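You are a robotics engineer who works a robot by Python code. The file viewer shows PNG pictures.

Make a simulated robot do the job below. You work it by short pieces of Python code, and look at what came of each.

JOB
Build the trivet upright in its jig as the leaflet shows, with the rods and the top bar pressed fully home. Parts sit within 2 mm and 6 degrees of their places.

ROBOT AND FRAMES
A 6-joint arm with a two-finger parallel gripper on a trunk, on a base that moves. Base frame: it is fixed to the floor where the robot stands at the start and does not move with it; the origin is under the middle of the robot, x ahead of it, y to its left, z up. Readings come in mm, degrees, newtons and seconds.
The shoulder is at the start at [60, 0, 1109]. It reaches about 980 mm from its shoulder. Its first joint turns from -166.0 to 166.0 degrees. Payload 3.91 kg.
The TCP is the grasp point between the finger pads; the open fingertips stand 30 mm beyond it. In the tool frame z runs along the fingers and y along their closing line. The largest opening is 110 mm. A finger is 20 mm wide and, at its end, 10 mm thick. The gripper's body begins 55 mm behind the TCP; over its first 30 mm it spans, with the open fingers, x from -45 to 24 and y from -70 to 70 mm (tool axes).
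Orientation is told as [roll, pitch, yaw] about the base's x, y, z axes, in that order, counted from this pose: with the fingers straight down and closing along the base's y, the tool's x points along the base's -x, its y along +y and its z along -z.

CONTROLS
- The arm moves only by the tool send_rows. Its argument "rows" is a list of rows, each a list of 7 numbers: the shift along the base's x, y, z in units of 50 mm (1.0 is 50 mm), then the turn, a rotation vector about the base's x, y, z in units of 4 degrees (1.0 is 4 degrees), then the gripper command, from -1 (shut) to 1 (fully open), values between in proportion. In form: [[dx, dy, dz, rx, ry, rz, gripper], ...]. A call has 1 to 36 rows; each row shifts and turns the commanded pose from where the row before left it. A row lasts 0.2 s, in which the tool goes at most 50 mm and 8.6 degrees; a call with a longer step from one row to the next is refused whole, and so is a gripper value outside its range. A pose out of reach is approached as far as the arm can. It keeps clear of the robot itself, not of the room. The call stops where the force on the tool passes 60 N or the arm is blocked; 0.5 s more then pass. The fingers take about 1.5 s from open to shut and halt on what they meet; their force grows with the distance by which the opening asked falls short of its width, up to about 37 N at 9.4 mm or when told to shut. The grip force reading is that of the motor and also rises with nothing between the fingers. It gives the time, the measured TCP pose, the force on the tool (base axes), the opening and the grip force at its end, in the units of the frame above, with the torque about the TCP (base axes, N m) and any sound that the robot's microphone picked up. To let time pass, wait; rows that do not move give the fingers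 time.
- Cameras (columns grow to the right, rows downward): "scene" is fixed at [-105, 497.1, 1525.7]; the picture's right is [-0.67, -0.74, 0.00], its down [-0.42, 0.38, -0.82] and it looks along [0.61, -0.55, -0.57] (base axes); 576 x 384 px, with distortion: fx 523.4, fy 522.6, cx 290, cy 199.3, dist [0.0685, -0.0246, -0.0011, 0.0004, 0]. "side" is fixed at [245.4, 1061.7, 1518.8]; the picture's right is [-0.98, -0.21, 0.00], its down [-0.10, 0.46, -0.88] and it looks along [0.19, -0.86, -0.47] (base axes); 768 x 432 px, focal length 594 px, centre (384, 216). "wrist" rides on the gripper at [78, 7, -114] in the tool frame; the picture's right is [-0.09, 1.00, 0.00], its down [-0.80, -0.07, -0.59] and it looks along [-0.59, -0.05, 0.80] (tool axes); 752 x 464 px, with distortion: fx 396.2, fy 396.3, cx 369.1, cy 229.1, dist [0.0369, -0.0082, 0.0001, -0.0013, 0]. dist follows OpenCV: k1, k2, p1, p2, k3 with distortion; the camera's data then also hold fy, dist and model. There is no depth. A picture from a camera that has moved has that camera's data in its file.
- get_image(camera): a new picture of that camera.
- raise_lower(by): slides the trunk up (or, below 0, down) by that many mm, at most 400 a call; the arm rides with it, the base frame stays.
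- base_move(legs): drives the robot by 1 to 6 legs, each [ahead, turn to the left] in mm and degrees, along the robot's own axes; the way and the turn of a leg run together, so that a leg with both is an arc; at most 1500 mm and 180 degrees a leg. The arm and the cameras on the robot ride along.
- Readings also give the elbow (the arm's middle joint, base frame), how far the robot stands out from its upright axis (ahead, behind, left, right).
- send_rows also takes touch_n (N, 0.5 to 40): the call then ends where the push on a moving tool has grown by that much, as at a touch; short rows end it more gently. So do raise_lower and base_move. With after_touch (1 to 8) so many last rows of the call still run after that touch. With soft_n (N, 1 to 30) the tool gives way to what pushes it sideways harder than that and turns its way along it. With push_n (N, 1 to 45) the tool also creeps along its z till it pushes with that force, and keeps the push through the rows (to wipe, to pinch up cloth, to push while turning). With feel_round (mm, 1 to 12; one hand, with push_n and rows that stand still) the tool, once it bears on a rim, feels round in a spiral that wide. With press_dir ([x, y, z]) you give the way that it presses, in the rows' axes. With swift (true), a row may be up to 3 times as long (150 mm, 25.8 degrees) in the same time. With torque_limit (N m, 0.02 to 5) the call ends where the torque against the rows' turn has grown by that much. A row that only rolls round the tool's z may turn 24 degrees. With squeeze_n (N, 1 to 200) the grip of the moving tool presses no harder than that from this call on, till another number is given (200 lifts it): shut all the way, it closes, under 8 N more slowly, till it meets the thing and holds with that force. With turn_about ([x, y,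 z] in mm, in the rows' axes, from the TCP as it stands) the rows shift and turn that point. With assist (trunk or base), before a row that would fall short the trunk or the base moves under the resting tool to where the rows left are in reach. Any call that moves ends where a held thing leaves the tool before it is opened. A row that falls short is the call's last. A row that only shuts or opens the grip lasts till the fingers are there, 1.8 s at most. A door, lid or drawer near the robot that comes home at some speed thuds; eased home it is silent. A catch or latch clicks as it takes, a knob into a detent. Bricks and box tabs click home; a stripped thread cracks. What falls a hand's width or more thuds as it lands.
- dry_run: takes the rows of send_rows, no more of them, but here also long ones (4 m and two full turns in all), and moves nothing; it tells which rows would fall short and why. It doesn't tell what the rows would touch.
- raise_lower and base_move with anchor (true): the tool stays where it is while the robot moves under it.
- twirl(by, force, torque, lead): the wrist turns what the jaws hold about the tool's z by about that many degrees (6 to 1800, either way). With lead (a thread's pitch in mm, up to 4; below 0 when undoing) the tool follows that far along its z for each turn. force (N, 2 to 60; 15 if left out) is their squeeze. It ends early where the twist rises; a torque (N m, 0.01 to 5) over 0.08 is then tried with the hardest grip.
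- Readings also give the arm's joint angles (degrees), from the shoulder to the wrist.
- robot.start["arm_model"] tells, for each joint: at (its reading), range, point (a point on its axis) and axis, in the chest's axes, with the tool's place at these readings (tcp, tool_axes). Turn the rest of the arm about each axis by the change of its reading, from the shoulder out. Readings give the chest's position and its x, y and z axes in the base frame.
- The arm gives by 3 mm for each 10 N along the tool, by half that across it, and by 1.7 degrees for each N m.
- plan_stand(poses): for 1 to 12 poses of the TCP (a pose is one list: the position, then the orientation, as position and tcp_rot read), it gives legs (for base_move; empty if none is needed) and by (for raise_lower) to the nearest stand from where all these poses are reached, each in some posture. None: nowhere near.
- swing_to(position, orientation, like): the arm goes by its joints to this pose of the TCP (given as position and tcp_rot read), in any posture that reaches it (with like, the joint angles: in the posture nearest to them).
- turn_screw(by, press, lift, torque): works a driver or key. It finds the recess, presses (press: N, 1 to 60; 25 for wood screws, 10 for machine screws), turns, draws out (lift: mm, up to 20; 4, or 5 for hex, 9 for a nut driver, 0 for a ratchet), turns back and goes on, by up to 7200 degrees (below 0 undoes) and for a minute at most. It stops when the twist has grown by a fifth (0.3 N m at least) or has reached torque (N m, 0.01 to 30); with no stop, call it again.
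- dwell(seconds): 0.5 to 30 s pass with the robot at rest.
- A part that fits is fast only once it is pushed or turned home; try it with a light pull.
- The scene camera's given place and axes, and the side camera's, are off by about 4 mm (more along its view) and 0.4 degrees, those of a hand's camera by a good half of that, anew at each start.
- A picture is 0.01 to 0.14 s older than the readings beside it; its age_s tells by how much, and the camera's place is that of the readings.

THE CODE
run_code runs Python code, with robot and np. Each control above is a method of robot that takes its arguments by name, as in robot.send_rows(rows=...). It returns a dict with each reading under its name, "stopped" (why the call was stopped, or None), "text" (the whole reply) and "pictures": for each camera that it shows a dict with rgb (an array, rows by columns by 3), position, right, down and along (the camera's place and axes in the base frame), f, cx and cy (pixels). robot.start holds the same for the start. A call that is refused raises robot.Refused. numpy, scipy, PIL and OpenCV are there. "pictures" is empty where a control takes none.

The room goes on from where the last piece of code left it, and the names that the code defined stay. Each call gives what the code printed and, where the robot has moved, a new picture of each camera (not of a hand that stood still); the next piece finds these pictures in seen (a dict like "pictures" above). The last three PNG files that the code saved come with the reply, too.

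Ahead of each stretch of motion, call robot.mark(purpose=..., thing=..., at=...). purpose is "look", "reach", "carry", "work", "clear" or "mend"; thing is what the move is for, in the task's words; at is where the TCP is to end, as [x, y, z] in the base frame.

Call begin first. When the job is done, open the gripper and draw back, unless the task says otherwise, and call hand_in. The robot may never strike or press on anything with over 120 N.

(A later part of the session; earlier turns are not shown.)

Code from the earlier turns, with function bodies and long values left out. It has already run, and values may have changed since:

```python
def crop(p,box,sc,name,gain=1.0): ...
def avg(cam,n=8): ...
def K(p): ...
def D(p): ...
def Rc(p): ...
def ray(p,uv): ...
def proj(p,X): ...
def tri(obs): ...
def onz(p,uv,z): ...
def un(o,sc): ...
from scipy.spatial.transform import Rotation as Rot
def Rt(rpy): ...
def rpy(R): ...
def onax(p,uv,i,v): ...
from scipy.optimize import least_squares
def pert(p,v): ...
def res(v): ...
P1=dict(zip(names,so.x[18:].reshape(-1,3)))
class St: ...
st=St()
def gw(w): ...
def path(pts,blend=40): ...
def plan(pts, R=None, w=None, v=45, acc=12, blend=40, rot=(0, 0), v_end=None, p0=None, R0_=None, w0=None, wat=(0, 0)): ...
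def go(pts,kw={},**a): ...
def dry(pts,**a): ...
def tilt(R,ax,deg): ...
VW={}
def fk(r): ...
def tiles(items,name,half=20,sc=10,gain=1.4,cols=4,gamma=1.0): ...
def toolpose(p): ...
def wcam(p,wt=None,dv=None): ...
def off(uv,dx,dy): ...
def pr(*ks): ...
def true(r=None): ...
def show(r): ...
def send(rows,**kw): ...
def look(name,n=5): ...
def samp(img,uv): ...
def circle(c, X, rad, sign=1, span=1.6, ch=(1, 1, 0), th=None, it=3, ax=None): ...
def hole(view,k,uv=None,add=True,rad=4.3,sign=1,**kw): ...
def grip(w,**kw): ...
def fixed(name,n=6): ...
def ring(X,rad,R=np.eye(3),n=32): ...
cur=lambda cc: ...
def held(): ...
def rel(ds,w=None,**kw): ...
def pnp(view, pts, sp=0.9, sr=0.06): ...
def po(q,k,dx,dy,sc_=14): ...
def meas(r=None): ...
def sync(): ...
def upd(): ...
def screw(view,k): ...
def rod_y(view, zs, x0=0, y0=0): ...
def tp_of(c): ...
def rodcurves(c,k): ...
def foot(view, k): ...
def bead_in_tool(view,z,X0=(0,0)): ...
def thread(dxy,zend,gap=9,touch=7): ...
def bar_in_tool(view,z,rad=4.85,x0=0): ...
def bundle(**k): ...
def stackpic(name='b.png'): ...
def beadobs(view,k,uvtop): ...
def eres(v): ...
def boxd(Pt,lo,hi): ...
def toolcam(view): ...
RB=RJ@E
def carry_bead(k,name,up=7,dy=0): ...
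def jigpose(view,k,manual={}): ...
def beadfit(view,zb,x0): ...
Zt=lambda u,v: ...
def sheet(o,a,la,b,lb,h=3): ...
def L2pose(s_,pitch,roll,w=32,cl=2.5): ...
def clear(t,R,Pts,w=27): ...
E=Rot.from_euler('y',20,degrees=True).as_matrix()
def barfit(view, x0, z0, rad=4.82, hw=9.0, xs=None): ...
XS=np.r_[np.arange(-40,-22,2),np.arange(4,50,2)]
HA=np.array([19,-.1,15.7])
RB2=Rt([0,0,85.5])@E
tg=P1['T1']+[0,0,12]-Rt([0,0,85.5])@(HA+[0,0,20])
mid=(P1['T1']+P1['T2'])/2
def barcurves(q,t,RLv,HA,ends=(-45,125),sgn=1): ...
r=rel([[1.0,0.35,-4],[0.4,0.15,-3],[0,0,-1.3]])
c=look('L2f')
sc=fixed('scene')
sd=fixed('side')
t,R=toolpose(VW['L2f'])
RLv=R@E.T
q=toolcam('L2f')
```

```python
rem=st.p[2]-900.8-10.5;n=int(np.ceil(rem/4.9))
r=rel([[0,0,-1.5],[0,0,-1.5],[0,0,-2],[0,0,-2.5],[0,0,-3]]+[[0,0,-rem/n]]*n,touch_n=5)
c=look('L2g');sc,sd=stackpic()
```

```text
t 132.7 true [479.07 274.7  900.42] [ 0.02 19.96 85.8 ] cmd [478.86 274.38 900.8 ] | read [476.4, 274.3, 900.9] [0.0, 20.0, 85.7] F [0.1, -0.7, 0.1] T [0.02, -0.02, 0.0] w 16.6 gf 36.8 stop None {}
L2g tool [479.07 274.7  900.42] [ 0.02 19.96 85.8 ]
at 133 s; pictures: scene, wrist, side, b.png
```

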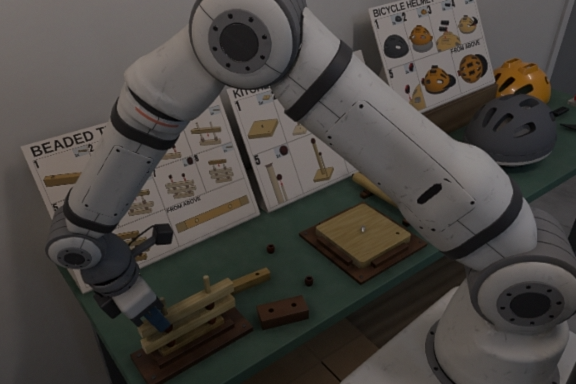

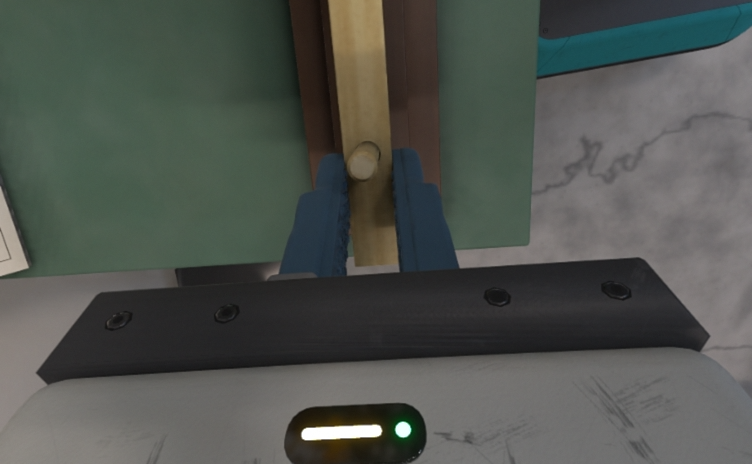

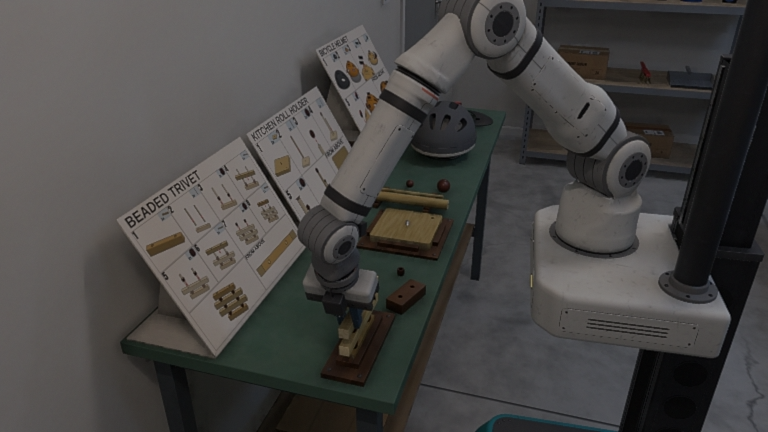

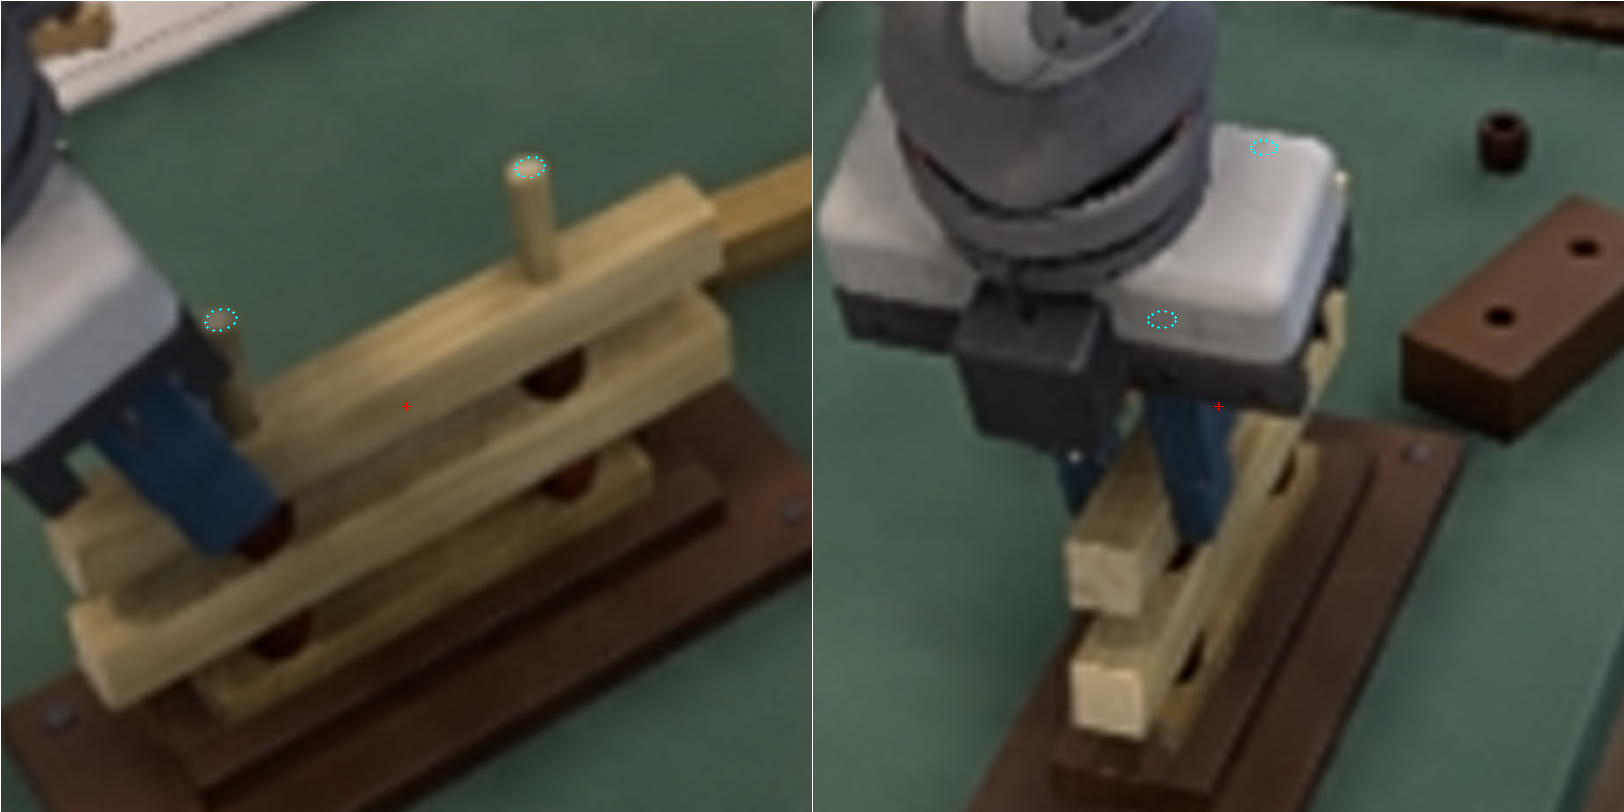

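```python
robot.mark(purpose='clear',thing='second long bar',at=[478,274,965])
grip(34);upd()
E=Rot.from_euler('y',15,degrees=True).as_matrix()
tg=P1['b3']-RB@[-3,0,25.7]+[.5,.5,0];robot.mark(purpose='reach',thing='fifth bead',at=[float(x) for x in tg])
go([[st.p[0],st.p[1],992],[tg[0],tg[1]+10,935],tg+[0,1,25],tg],R=RB,v=46,acc=12,v_end=8,blend=[26,60,12],rot=(70,60))
c=look('b3a');upd();zb=st.p[2]-796.4
B0,t0_=bead_in_tool('b3a',zb,(3.8,0));tiles([t0_],'a.png',half=60,sc=5,cols=1)
sc,sd=stackpic()
```

```text
t 133.3 true [479.52 275.   900.32] [ 0.04 19.96 85.81] cmd [478.86 274.38 900.8 ] | read [476.9, 274.6, 900.7] [0.0, 20.0, 85.7] F [0.4, -0.2, 0.9] T [-0.01, 0.01, 0.01] w 33.7 gf 0.0 stop None {'mean force': [-0.03, 0.03, -0.25]}
t 136.9 true [572.78 -45.32 812.8 ] [ 0.22 15.34 85.38] cmd [572.88 -43.43 813.93] | read [571.0, -45.6, 812.3] [0.1, 15.3, 85.4] F [0.3, -0.4, -0.1] T [0.02, 0.0, 0.03] w 33.7 gf 0.1 stop None {}
b3a tool [572.78 -45.32 812.8 ] [ 0.22 15.34 85.38]
bead top in tool [ 2.29 -0.06 17.24] 5.49 0.06
at 137 s; pictures: scene, wrist, side, a.png, b.png
```

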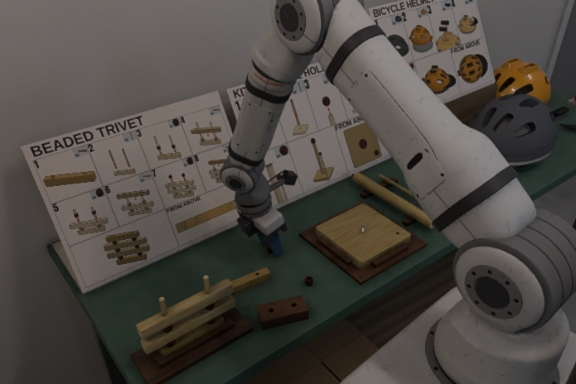

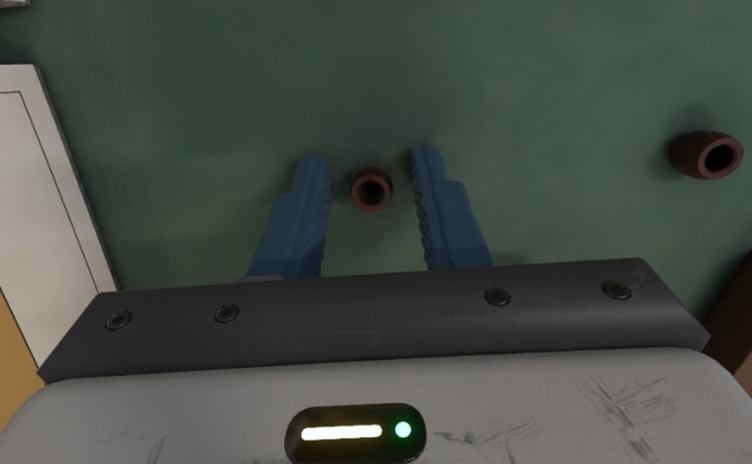

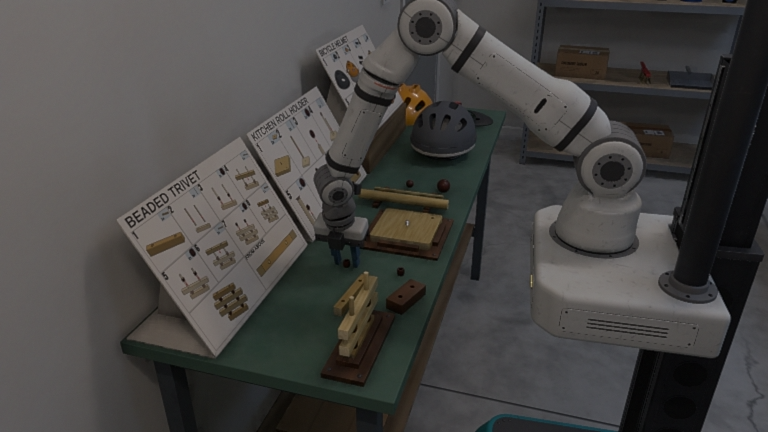

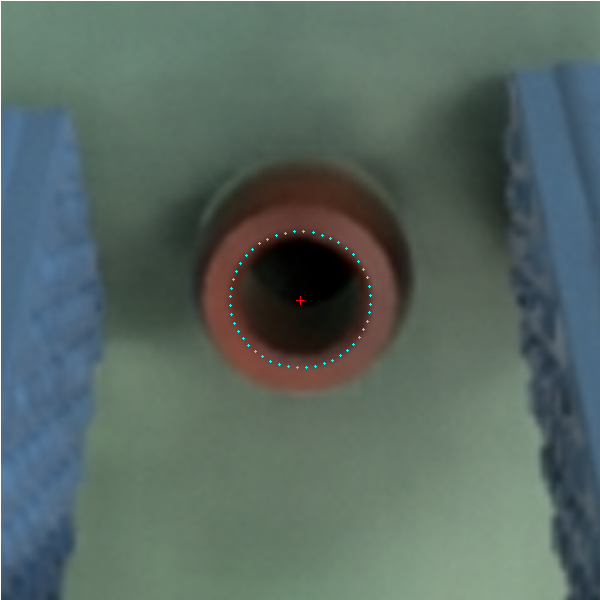

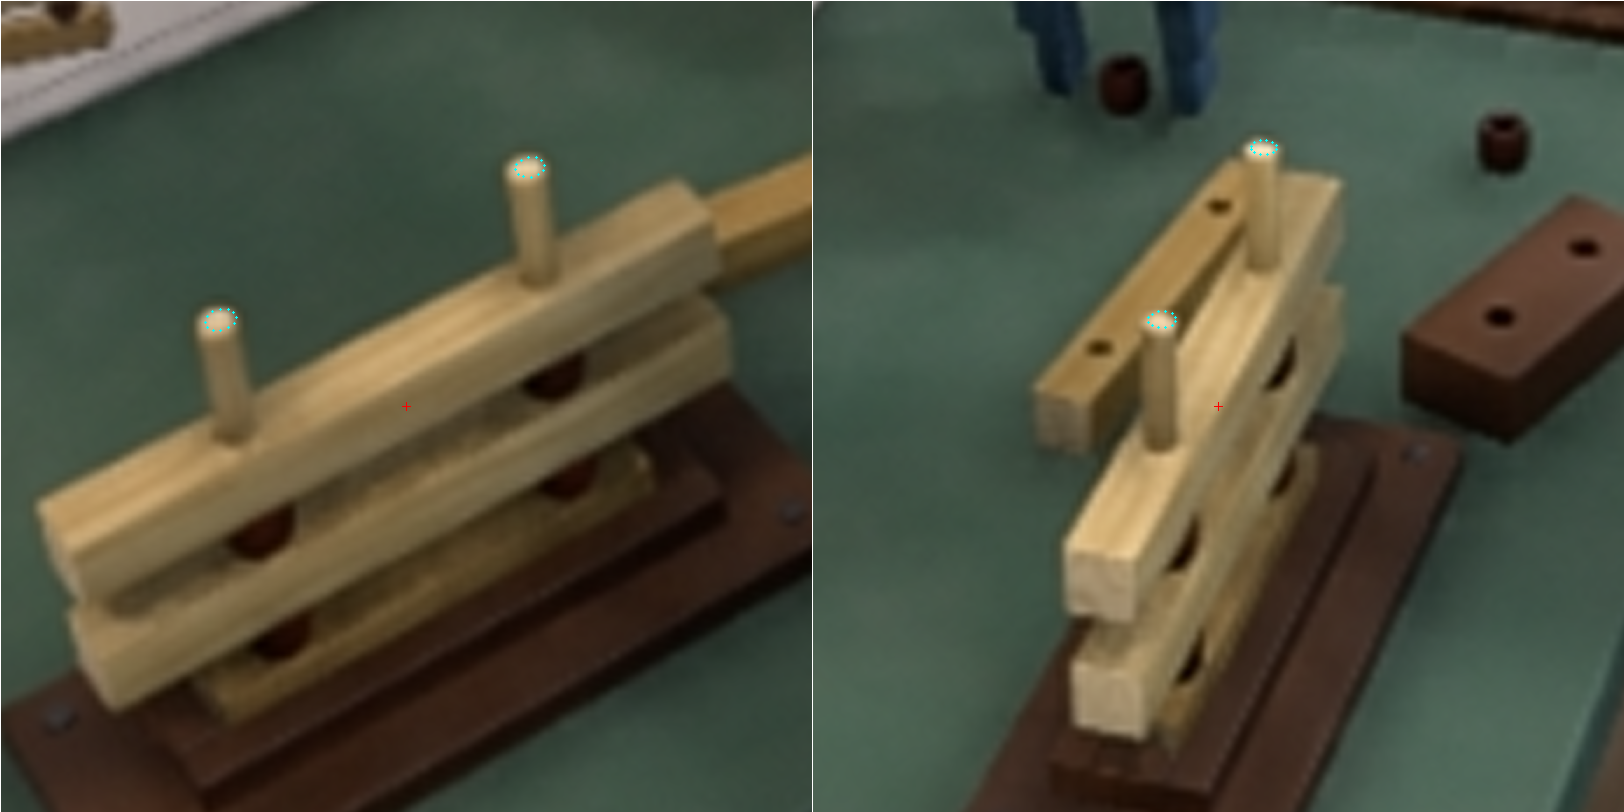

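```python
P1['T1']=P1['T1']+[.5,.7,0];P1['T2']=P1['T2']+[.4,.7,0]
r=grip(12);BT=np.array([B0[0]+.1,0,zb-.4]);SEAT=884.5
if r['grip_width']>14:
    carry_bead('T1','fifth bead',up=7,dy=10)
    look('b3c');beadfit('b3c',BT[2],BT[0]);c,t,R=jigpose('b3c','T1')
```

```text
t 137.6 true [572.21 -45.13 813.08] [-0.14 14.92 85.31] cmd [572.68 -43.82 813.64] | read [571.3, -45.8, 812.7] [-0.2, 14.9, 85.2] F [0.6, -0.3, 0.5] T [-0.03, -0.03, -0.03] w 15.8 gf 16.0 stop None {'mean force': [-0.21, 0.06, -0.02]}
t 141.3 true [474.07 257.1  962.03] [ 0.04 14.83 85.31] cmd [476.77 258.1  960.47] | read [473.1, 255.6, 960.0] [0.1, 14.9, 85.3] F [-0.3, 0.1, 0.2] T [0.0, -0.01, 0.02] w 15.8 gf 16.0 stop None {}
b3c tool [474.07 257.1  962.03] [ 0.04 14.83 85.31]
bore bottom [ 3.42 -0.03 32.04] 4.700893614825138 0.037013680651379666
rod top in level tool frame [ 1.38 -2.65 41.39]
at 141 s; pictures: scene, wrist, side, a.png
```

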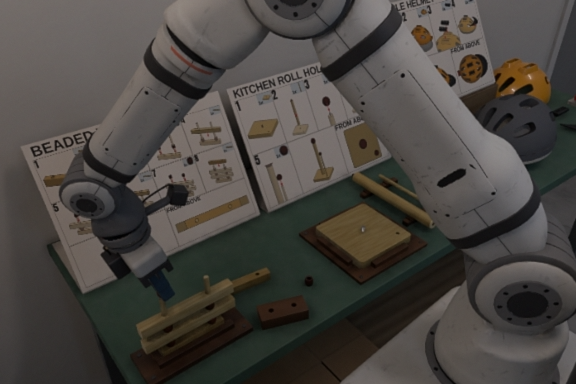

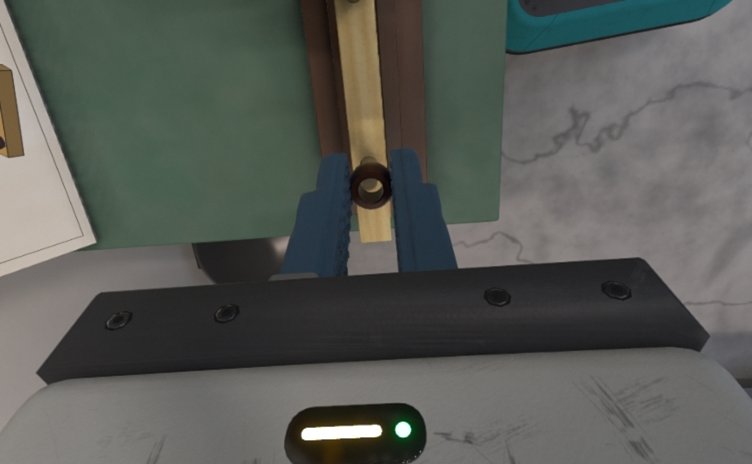

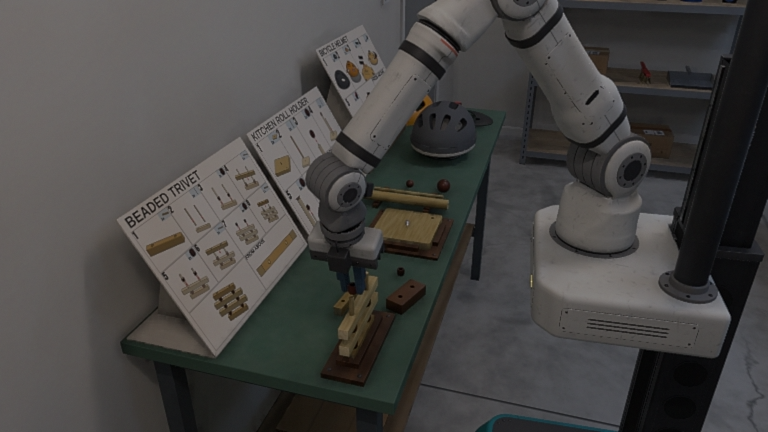

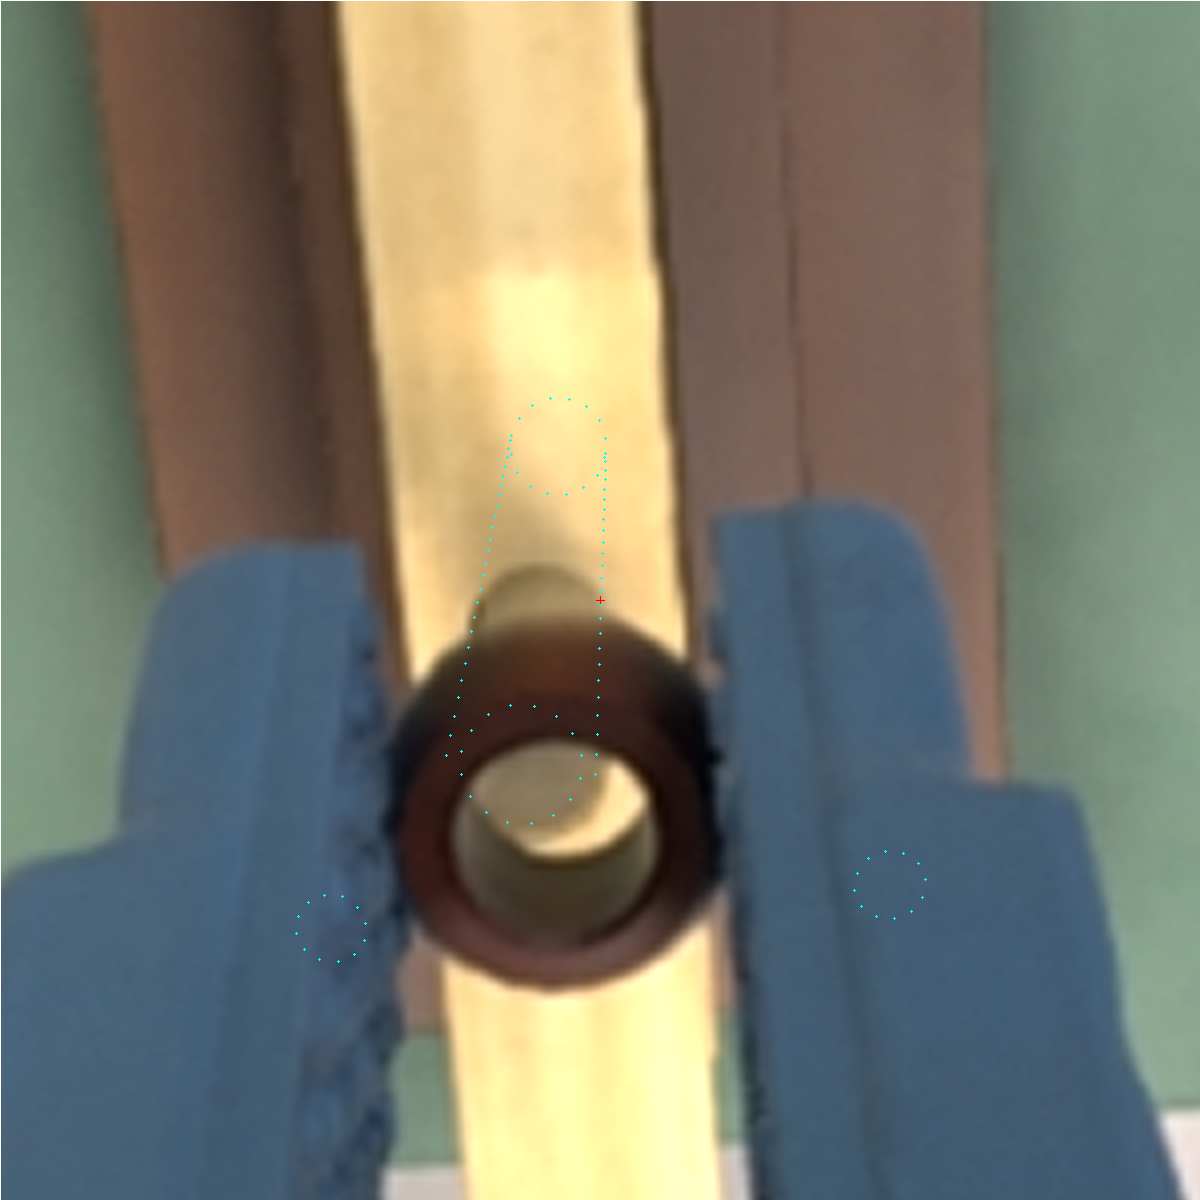

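```python
st.p[2]=961
r=thread((2.0,1.75),918.3,gap=7.5,touch=6)
c=look('b3d');crop(c,(300,100,440,290),5,'a.png',2)
```

```text
t 144.1 true [478.43 258.6  918.63] [ 0.13 14.94 85.5 ] cmd [478.77 259.85 918.3 ] | read [477.8, 258.3, 918.8] [0.1, 14.9, 85.3] F [-0.9, 0.1, -0.1] T [0.01, 0.02, 0.02] w 15.8 gf 15.8 stop None {}
b3d tool [478.43 258.6  918.63] [ 0.13 14.94 85.5 ]
at 144 s; pictures: scene, wrist, side, a.png
```

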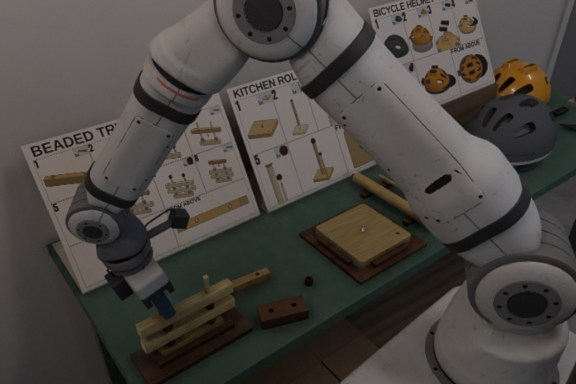

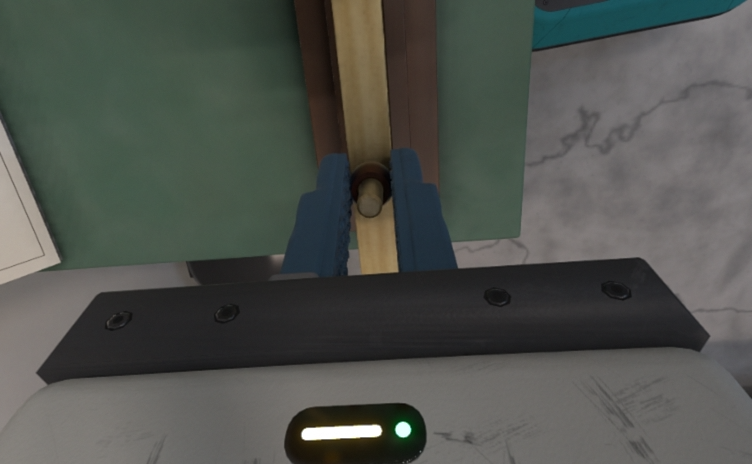

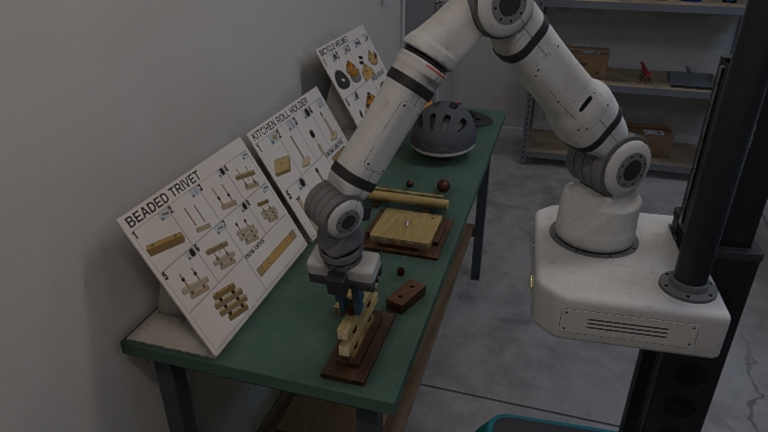

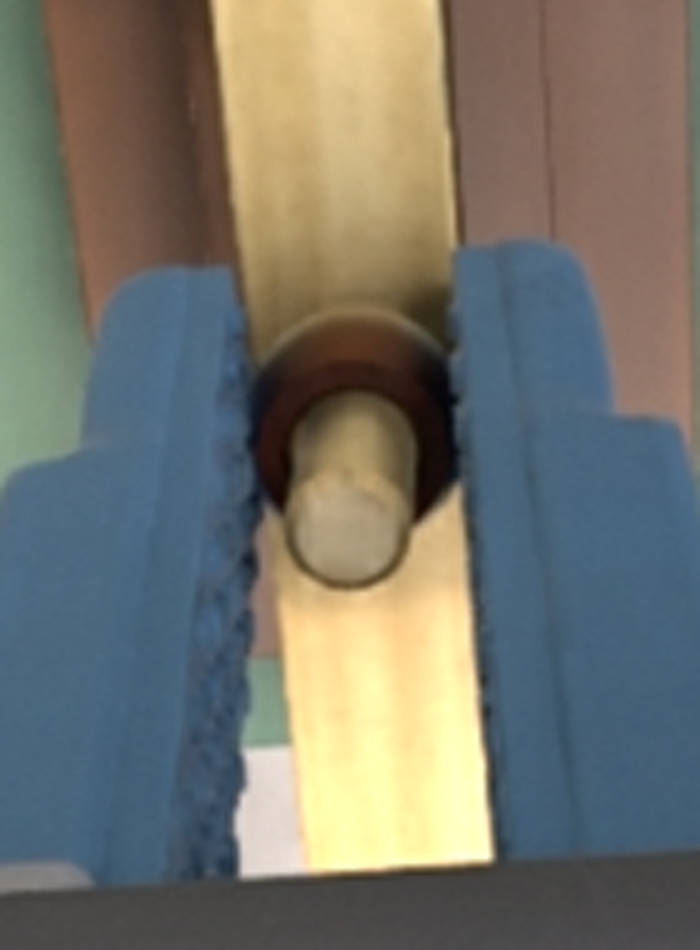

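```python
robot.mark(purpose='clear',thing='fifth bead',at=[478,259,965])
grip(34);upd()
print(P1['b4'],onz(wcam(VW['b3a']),(719,158),796.4))
tg=P1['b4']-RB@[-3,0,25.7]+[.3,1,0];robot.mark(purpose='reach',thing='sixth bead',at=[float(x) for x in tg])
go([[st.p[0],st.p[1],982],[tg[0],tg[1],970],tg+[0,0,25],tg],v=46,acc=12,v_end=8,blend=[26,70,12])
c=look('b4a');upd();zb=st.p[2]-796.4
B0,t0_=bead_in_tool('b4a',zb,(3.8,0));tiles([t0_],'a.png',half=60,sc=5,cols=1)
sc,sd=stackpic()
```

```text
t 144.8 true [478.43 258.6  918.43] [ 0.13 14.94 85.49] cmd [478.77 259.85 918.3 ] | read [477.9, 258.3, 918.7] [0.1, 14.9, 85.3] F [-0.1, -0.6, -0.4] T [-0.01, 0.01, 0.01] w 33.9 gf 0.1 stop None {'mean force': [-0.21, 0.03, 0.07]}
[444.17 -38.47 788.66] [446.22 -40.58 796.4 ]
t 148.2 true [444.47 -31.43 815.13] [ 0.17 14.81 85.37] cmd [444.77 -33.73 814.26] | read [443.6, -33.1, 814.5] [0.2, 14.9, 85.3] F [0.3, 0.4, -0.4] T [0.02, 0.02, -0.02] w 33.9 gf 0.0 stop None {}
b4a tool [444.47 -31.43 815.13] [ 0.17 14.81 85.37]
bead top in tool [ 6.29 -1.45 18.06] 6.31 0.23
at 148 s; pictures: scene, wrist, side, a.png, b.png
```

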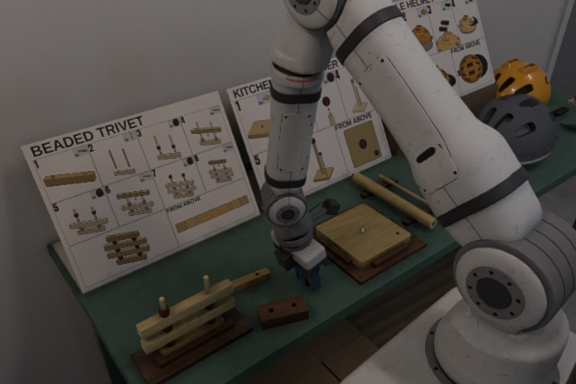

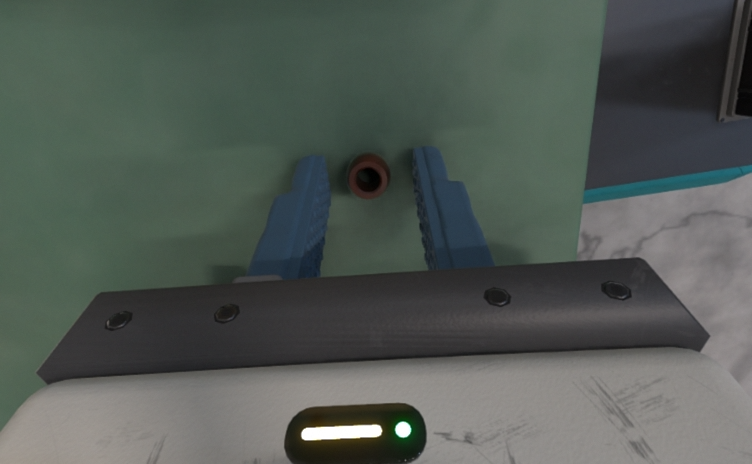

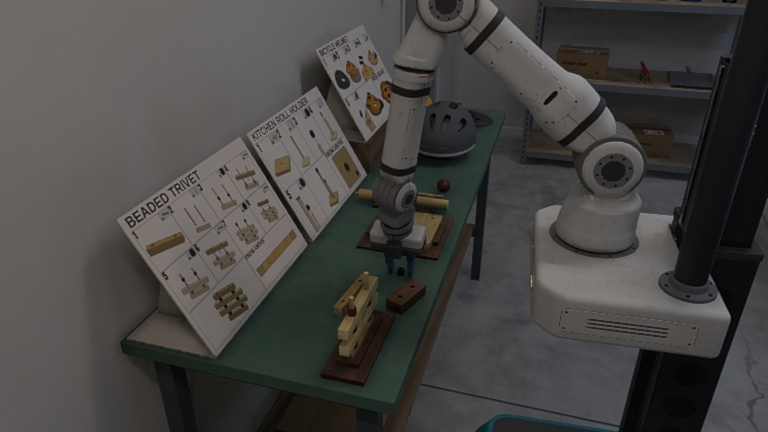

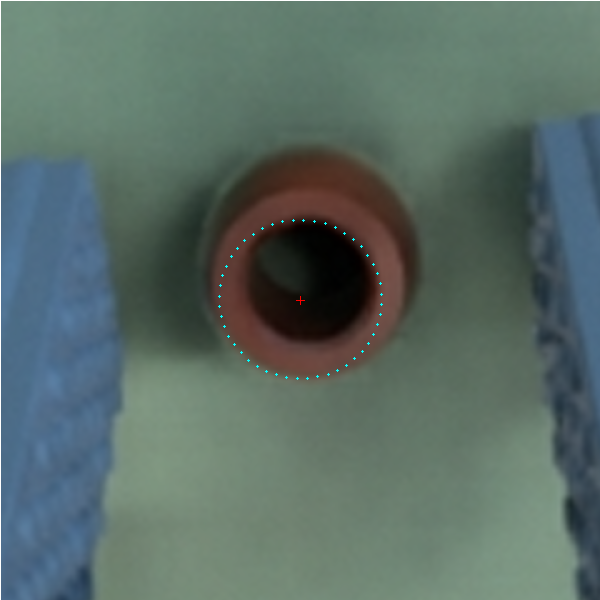

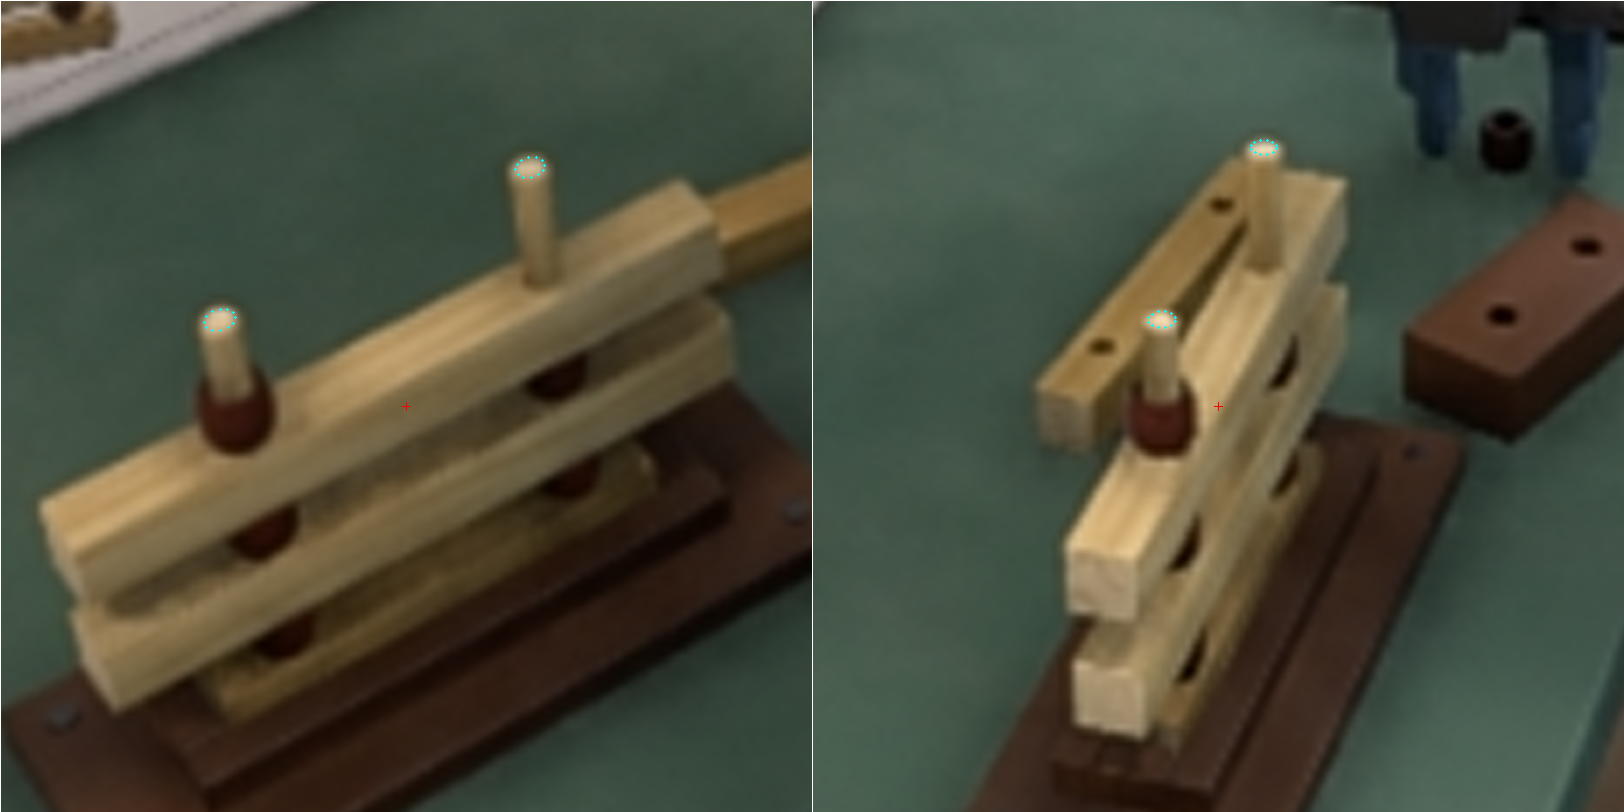

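```python
r=send([[0.3/50,-4.0/50,-0.8/50,0,0,0,gw(29)],[0,0,0,0,0,0,gw(24)],[0,0,0,0,0,0,gw(12)]]);upd();zb=st.p[2]-796.4
look('b4b');BT,t1_=bead_in_tool('b4b',zb,(3.6,0));BT[1]=0
if r['grip_width']>14:
    carry_bead('T2','sixth bead',up=7,dy=0)
    look('b4c');beadfit('b4c',BT[2],3.7);c,t,R=jigpose('b4c','T2')
```

```text
t 149.3 true [444.02 -34.09 813.82] [ 0.07 14.84 85.41] cmd [444.91 -37.21 813.66] | read [444.0, -35.7, 813.1] [0.1, 14.9, 85.4] F [-0.2, 0.3, 0.7] T [-0.01, 0.04, 0.01] w 16.5 gf 15.1 stop None {'mean force': [-0.1, 0.33, 0.8]}
b4b tool [444.02 -34.09 813.82] [ 0.07 14.84 85.41]
bead top in tool [ 2.86 -0.36 17.28] 6.37 0.23
t 152.5 true [472.08 177.08 960.1 ] [ 0.17 14.85 85.35] cmd [470.48 178.78 960.92] | read [470.0, 175.3, 958.3] [0.1, 14.9, 85.4] F [-0.9, 1.3, -0.3] T [0.0, -0.03, 0.02] w 16.5 gf 14.6 stop None {}
b4c tool [472.08 177.08 960.1 ] [ 0.17 14.85 85.35]
bore bottom [ 4.14 -0.03 32.48] 4.8175182552711755 0.03285399846905879
s3 [331.2  69.8]
s4 [411.9  62.3]
pnp [-0.08  0.24 -0.71  0.01  0.    0.01] cost 1.56 tool [471.99 177.32 959.38] [ 0.17 14.84 85.36]
rod top in level tool frame [ 1.73  1.51 38.74]
at 152 s; pictures: scene, wrist, side, a.png
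```

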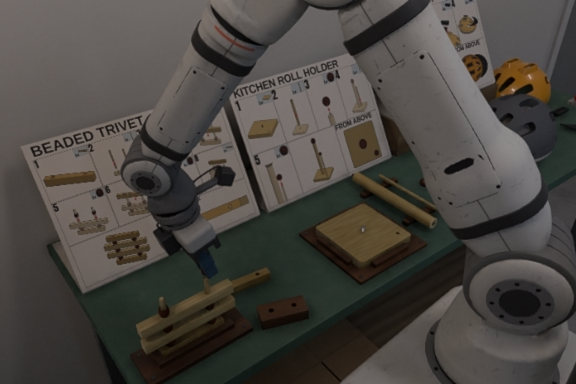

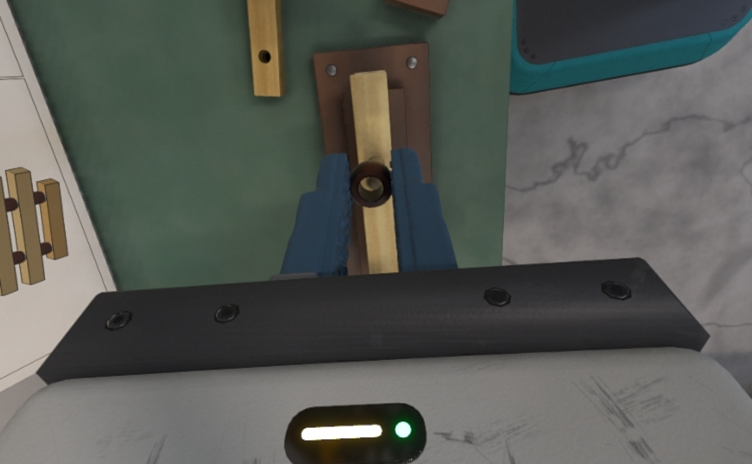

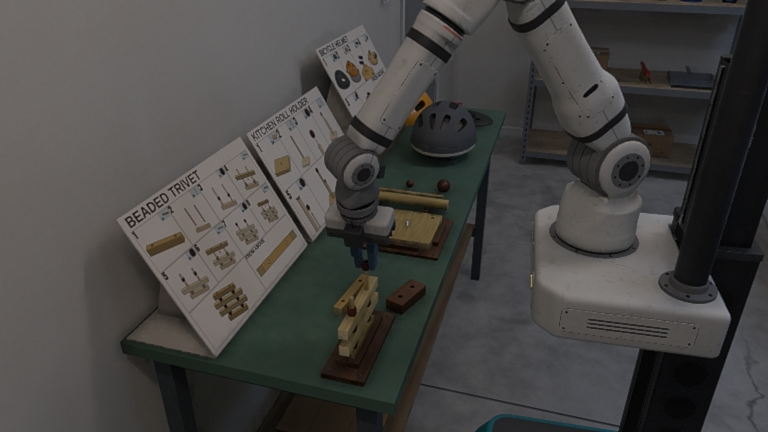

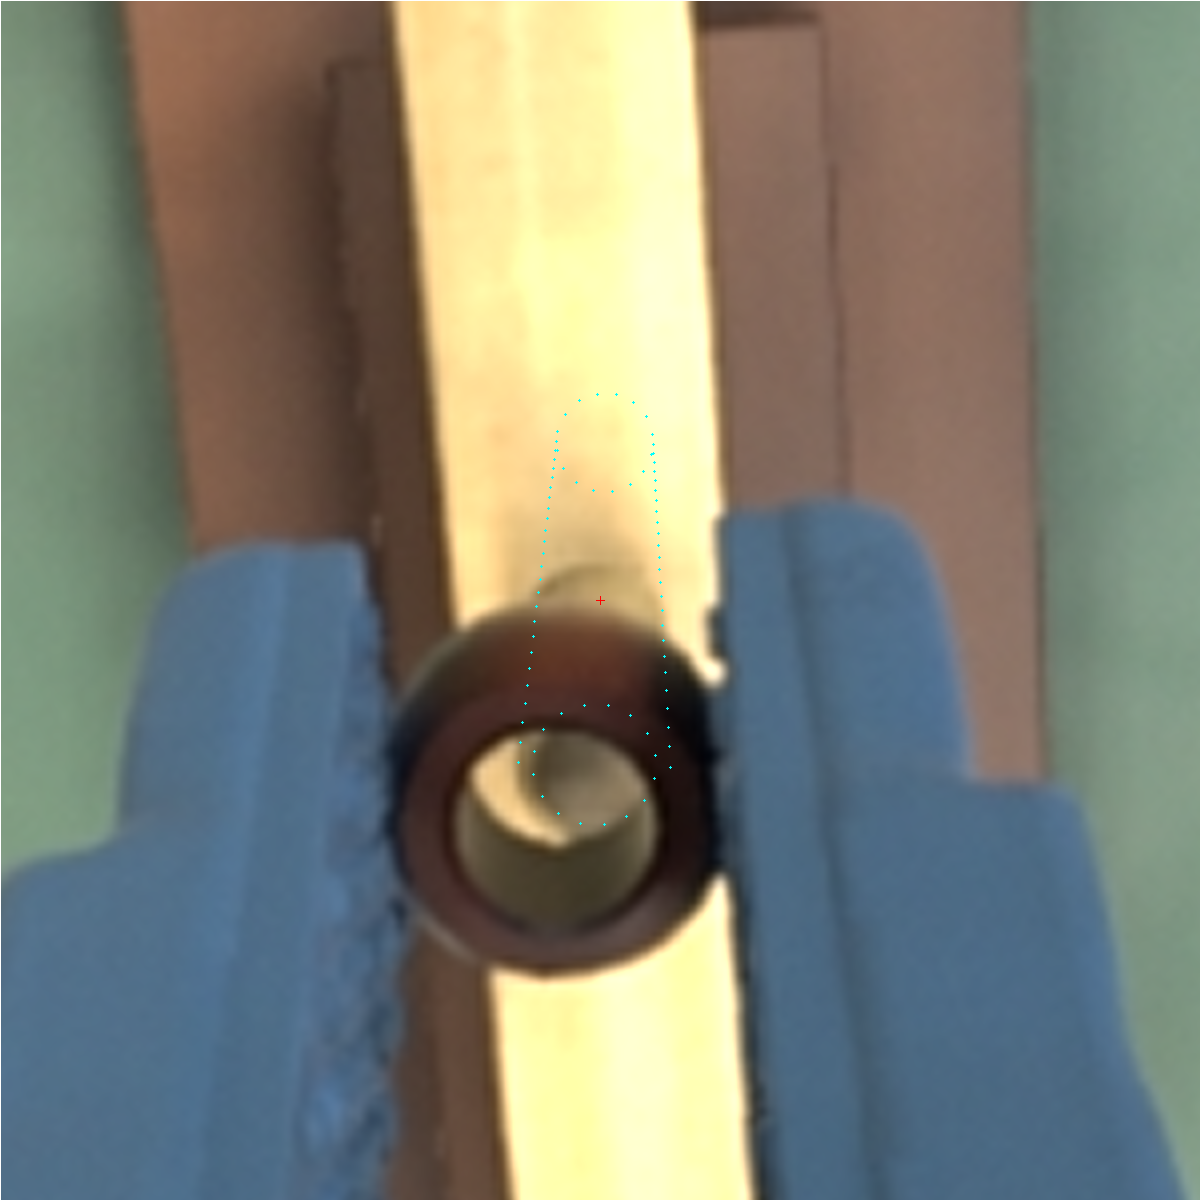

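```python
st.p[2]=959.6
r=thread((-1.0,2.55),918.6,gap=4.2,touch=6)
c=look('b4d');crop(c,(300,100,440,290),5,'a.png',2)
```

```text
t 155.4 true [469.78 180.4  919.8 ] [ 0.13 14.85 85.44] cmd [469.48 181.33 918.6 ] | read [468.4, 180.0, 919.4] [0.2, 14.9, 85.4] F [-1.2, -0.4, 1.0] T [-0.01, 0.01, -0.03] w 16.5 gf 15.0 stop None {}
b4d tool [469.78 180.4  919.8 ] [ 0.13 14.85 85.44]
at 155 s; pictures: scene, wrist, side, a.png
```

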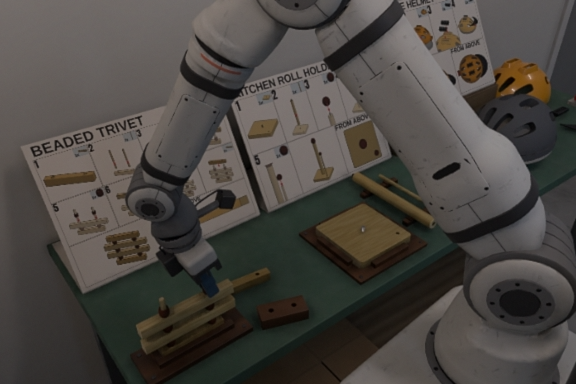

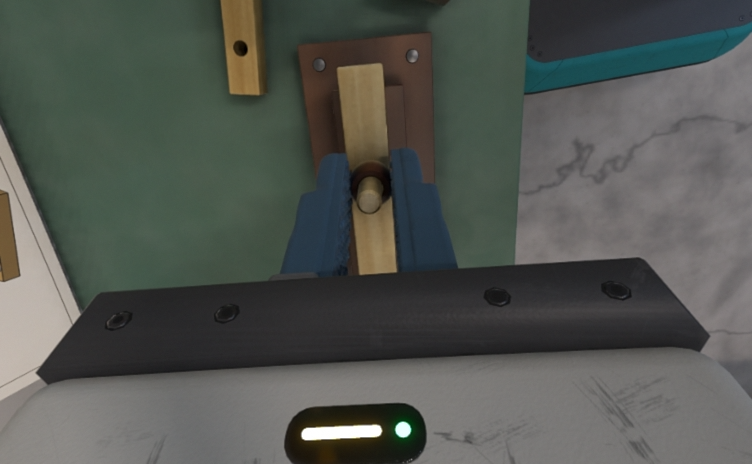

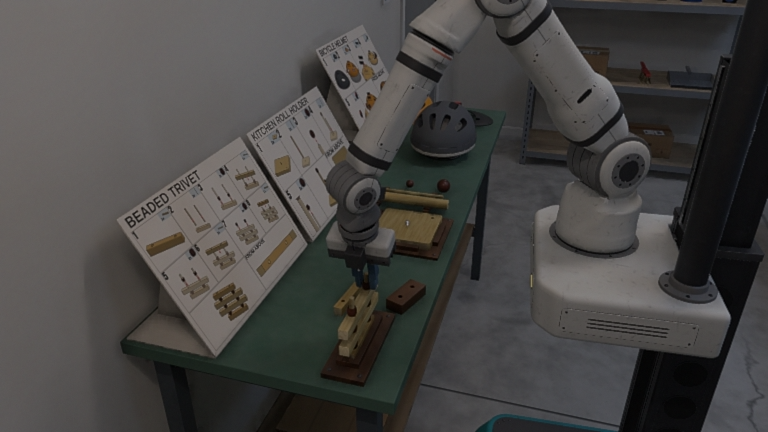

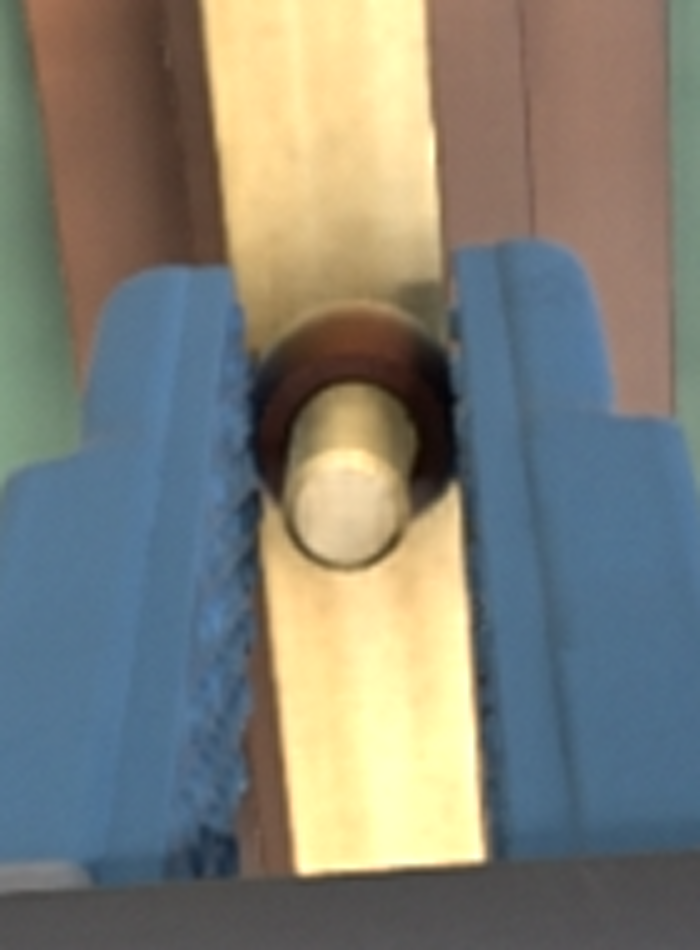

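```python
robot.mark(purpose='clear',thing='sixth bead',at=[470,180,965])
grip(32);upd();E=np.eye(3)
m=(P1['top1']+P1['top2'])/2;d=P1['top1']-P1['top2'];yT=np.degrees(np.arctan2(d[1],d[0]));print(m,yT)
st.R=true()[1]
robot.mark(purpose='reach',thing='top bar',at=[float(m[0]),float(m[1]),815])
go([[st.p[0],st.p[1],980],[m[0],m[1],970],[m[0],m[1],815]],R=Rt([0,0,yT]),v=42,acc=12,v_end=8,blend=[24,45],rot=(45,90))
c=look('Ta');upd()
T=[hole('Ta','top2',span=3,it=5,add=False),hole('Ta','top1',span=3,it=5,add=False,th=np.linspace(160,380,40))]
t,R=true();print([R.T@(onz(c,x[1],800.4)-t) for x in T])
tiles(T,'a.png',half=25,sc=8,cols=2)
sc,sd=stackpic()
tiles([(q,proj(q,P1[k])[0],1.5,[proj(q,ring(P1[k],3.4,n=12))]) for k in('T1','T2') for q in(sd,sc)],'c.png',half=8,sc=22,cols=4)
```

```text
t 155.9 true [469.88 180.5  919.5 ] [ 0.13 14.85 85.45] cmd [469.48 181.33 918.6 ] | read [468.5, 180.1, 919.1] [0.2, 14.9, 85.4] F [-0.1, 1.3, -0.4] T [-0.01, 0.0, 0.0] w 32.3 gf 0.1 stop None {'mean force': [0.0, 0.06, -0.36]}
[528.14  70.41 800.18] 78.5242780221632
t 158.7 true [528.61  66.73 815.53] [ 0.24  0.18 78.62] cmd [528.14  70.41 815.  ] | read [527.5, 66.9, 814.5] [0.1, 0.2, 78.5] F [-0.1, -0.1, 0.7] T [-0.04, 0.01, 0.01] w 32.3 gf 0.1 stop None {}
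Ta tool [528.61  66.73 815.53] [ 0.24  0.18 78.62]
Ta top2 [520.06  30.33 800.19] r 4.29 e 0.03
Ta top1 [535.97 109.01 800.18] r 4.2 e 0.03
[array([37.39,  1.14, 15.25]), array([-42.75,   1.07,  15.  ])]
at 159 s; pictures: scene, wrist, side, a.png, b.png, c.png
```

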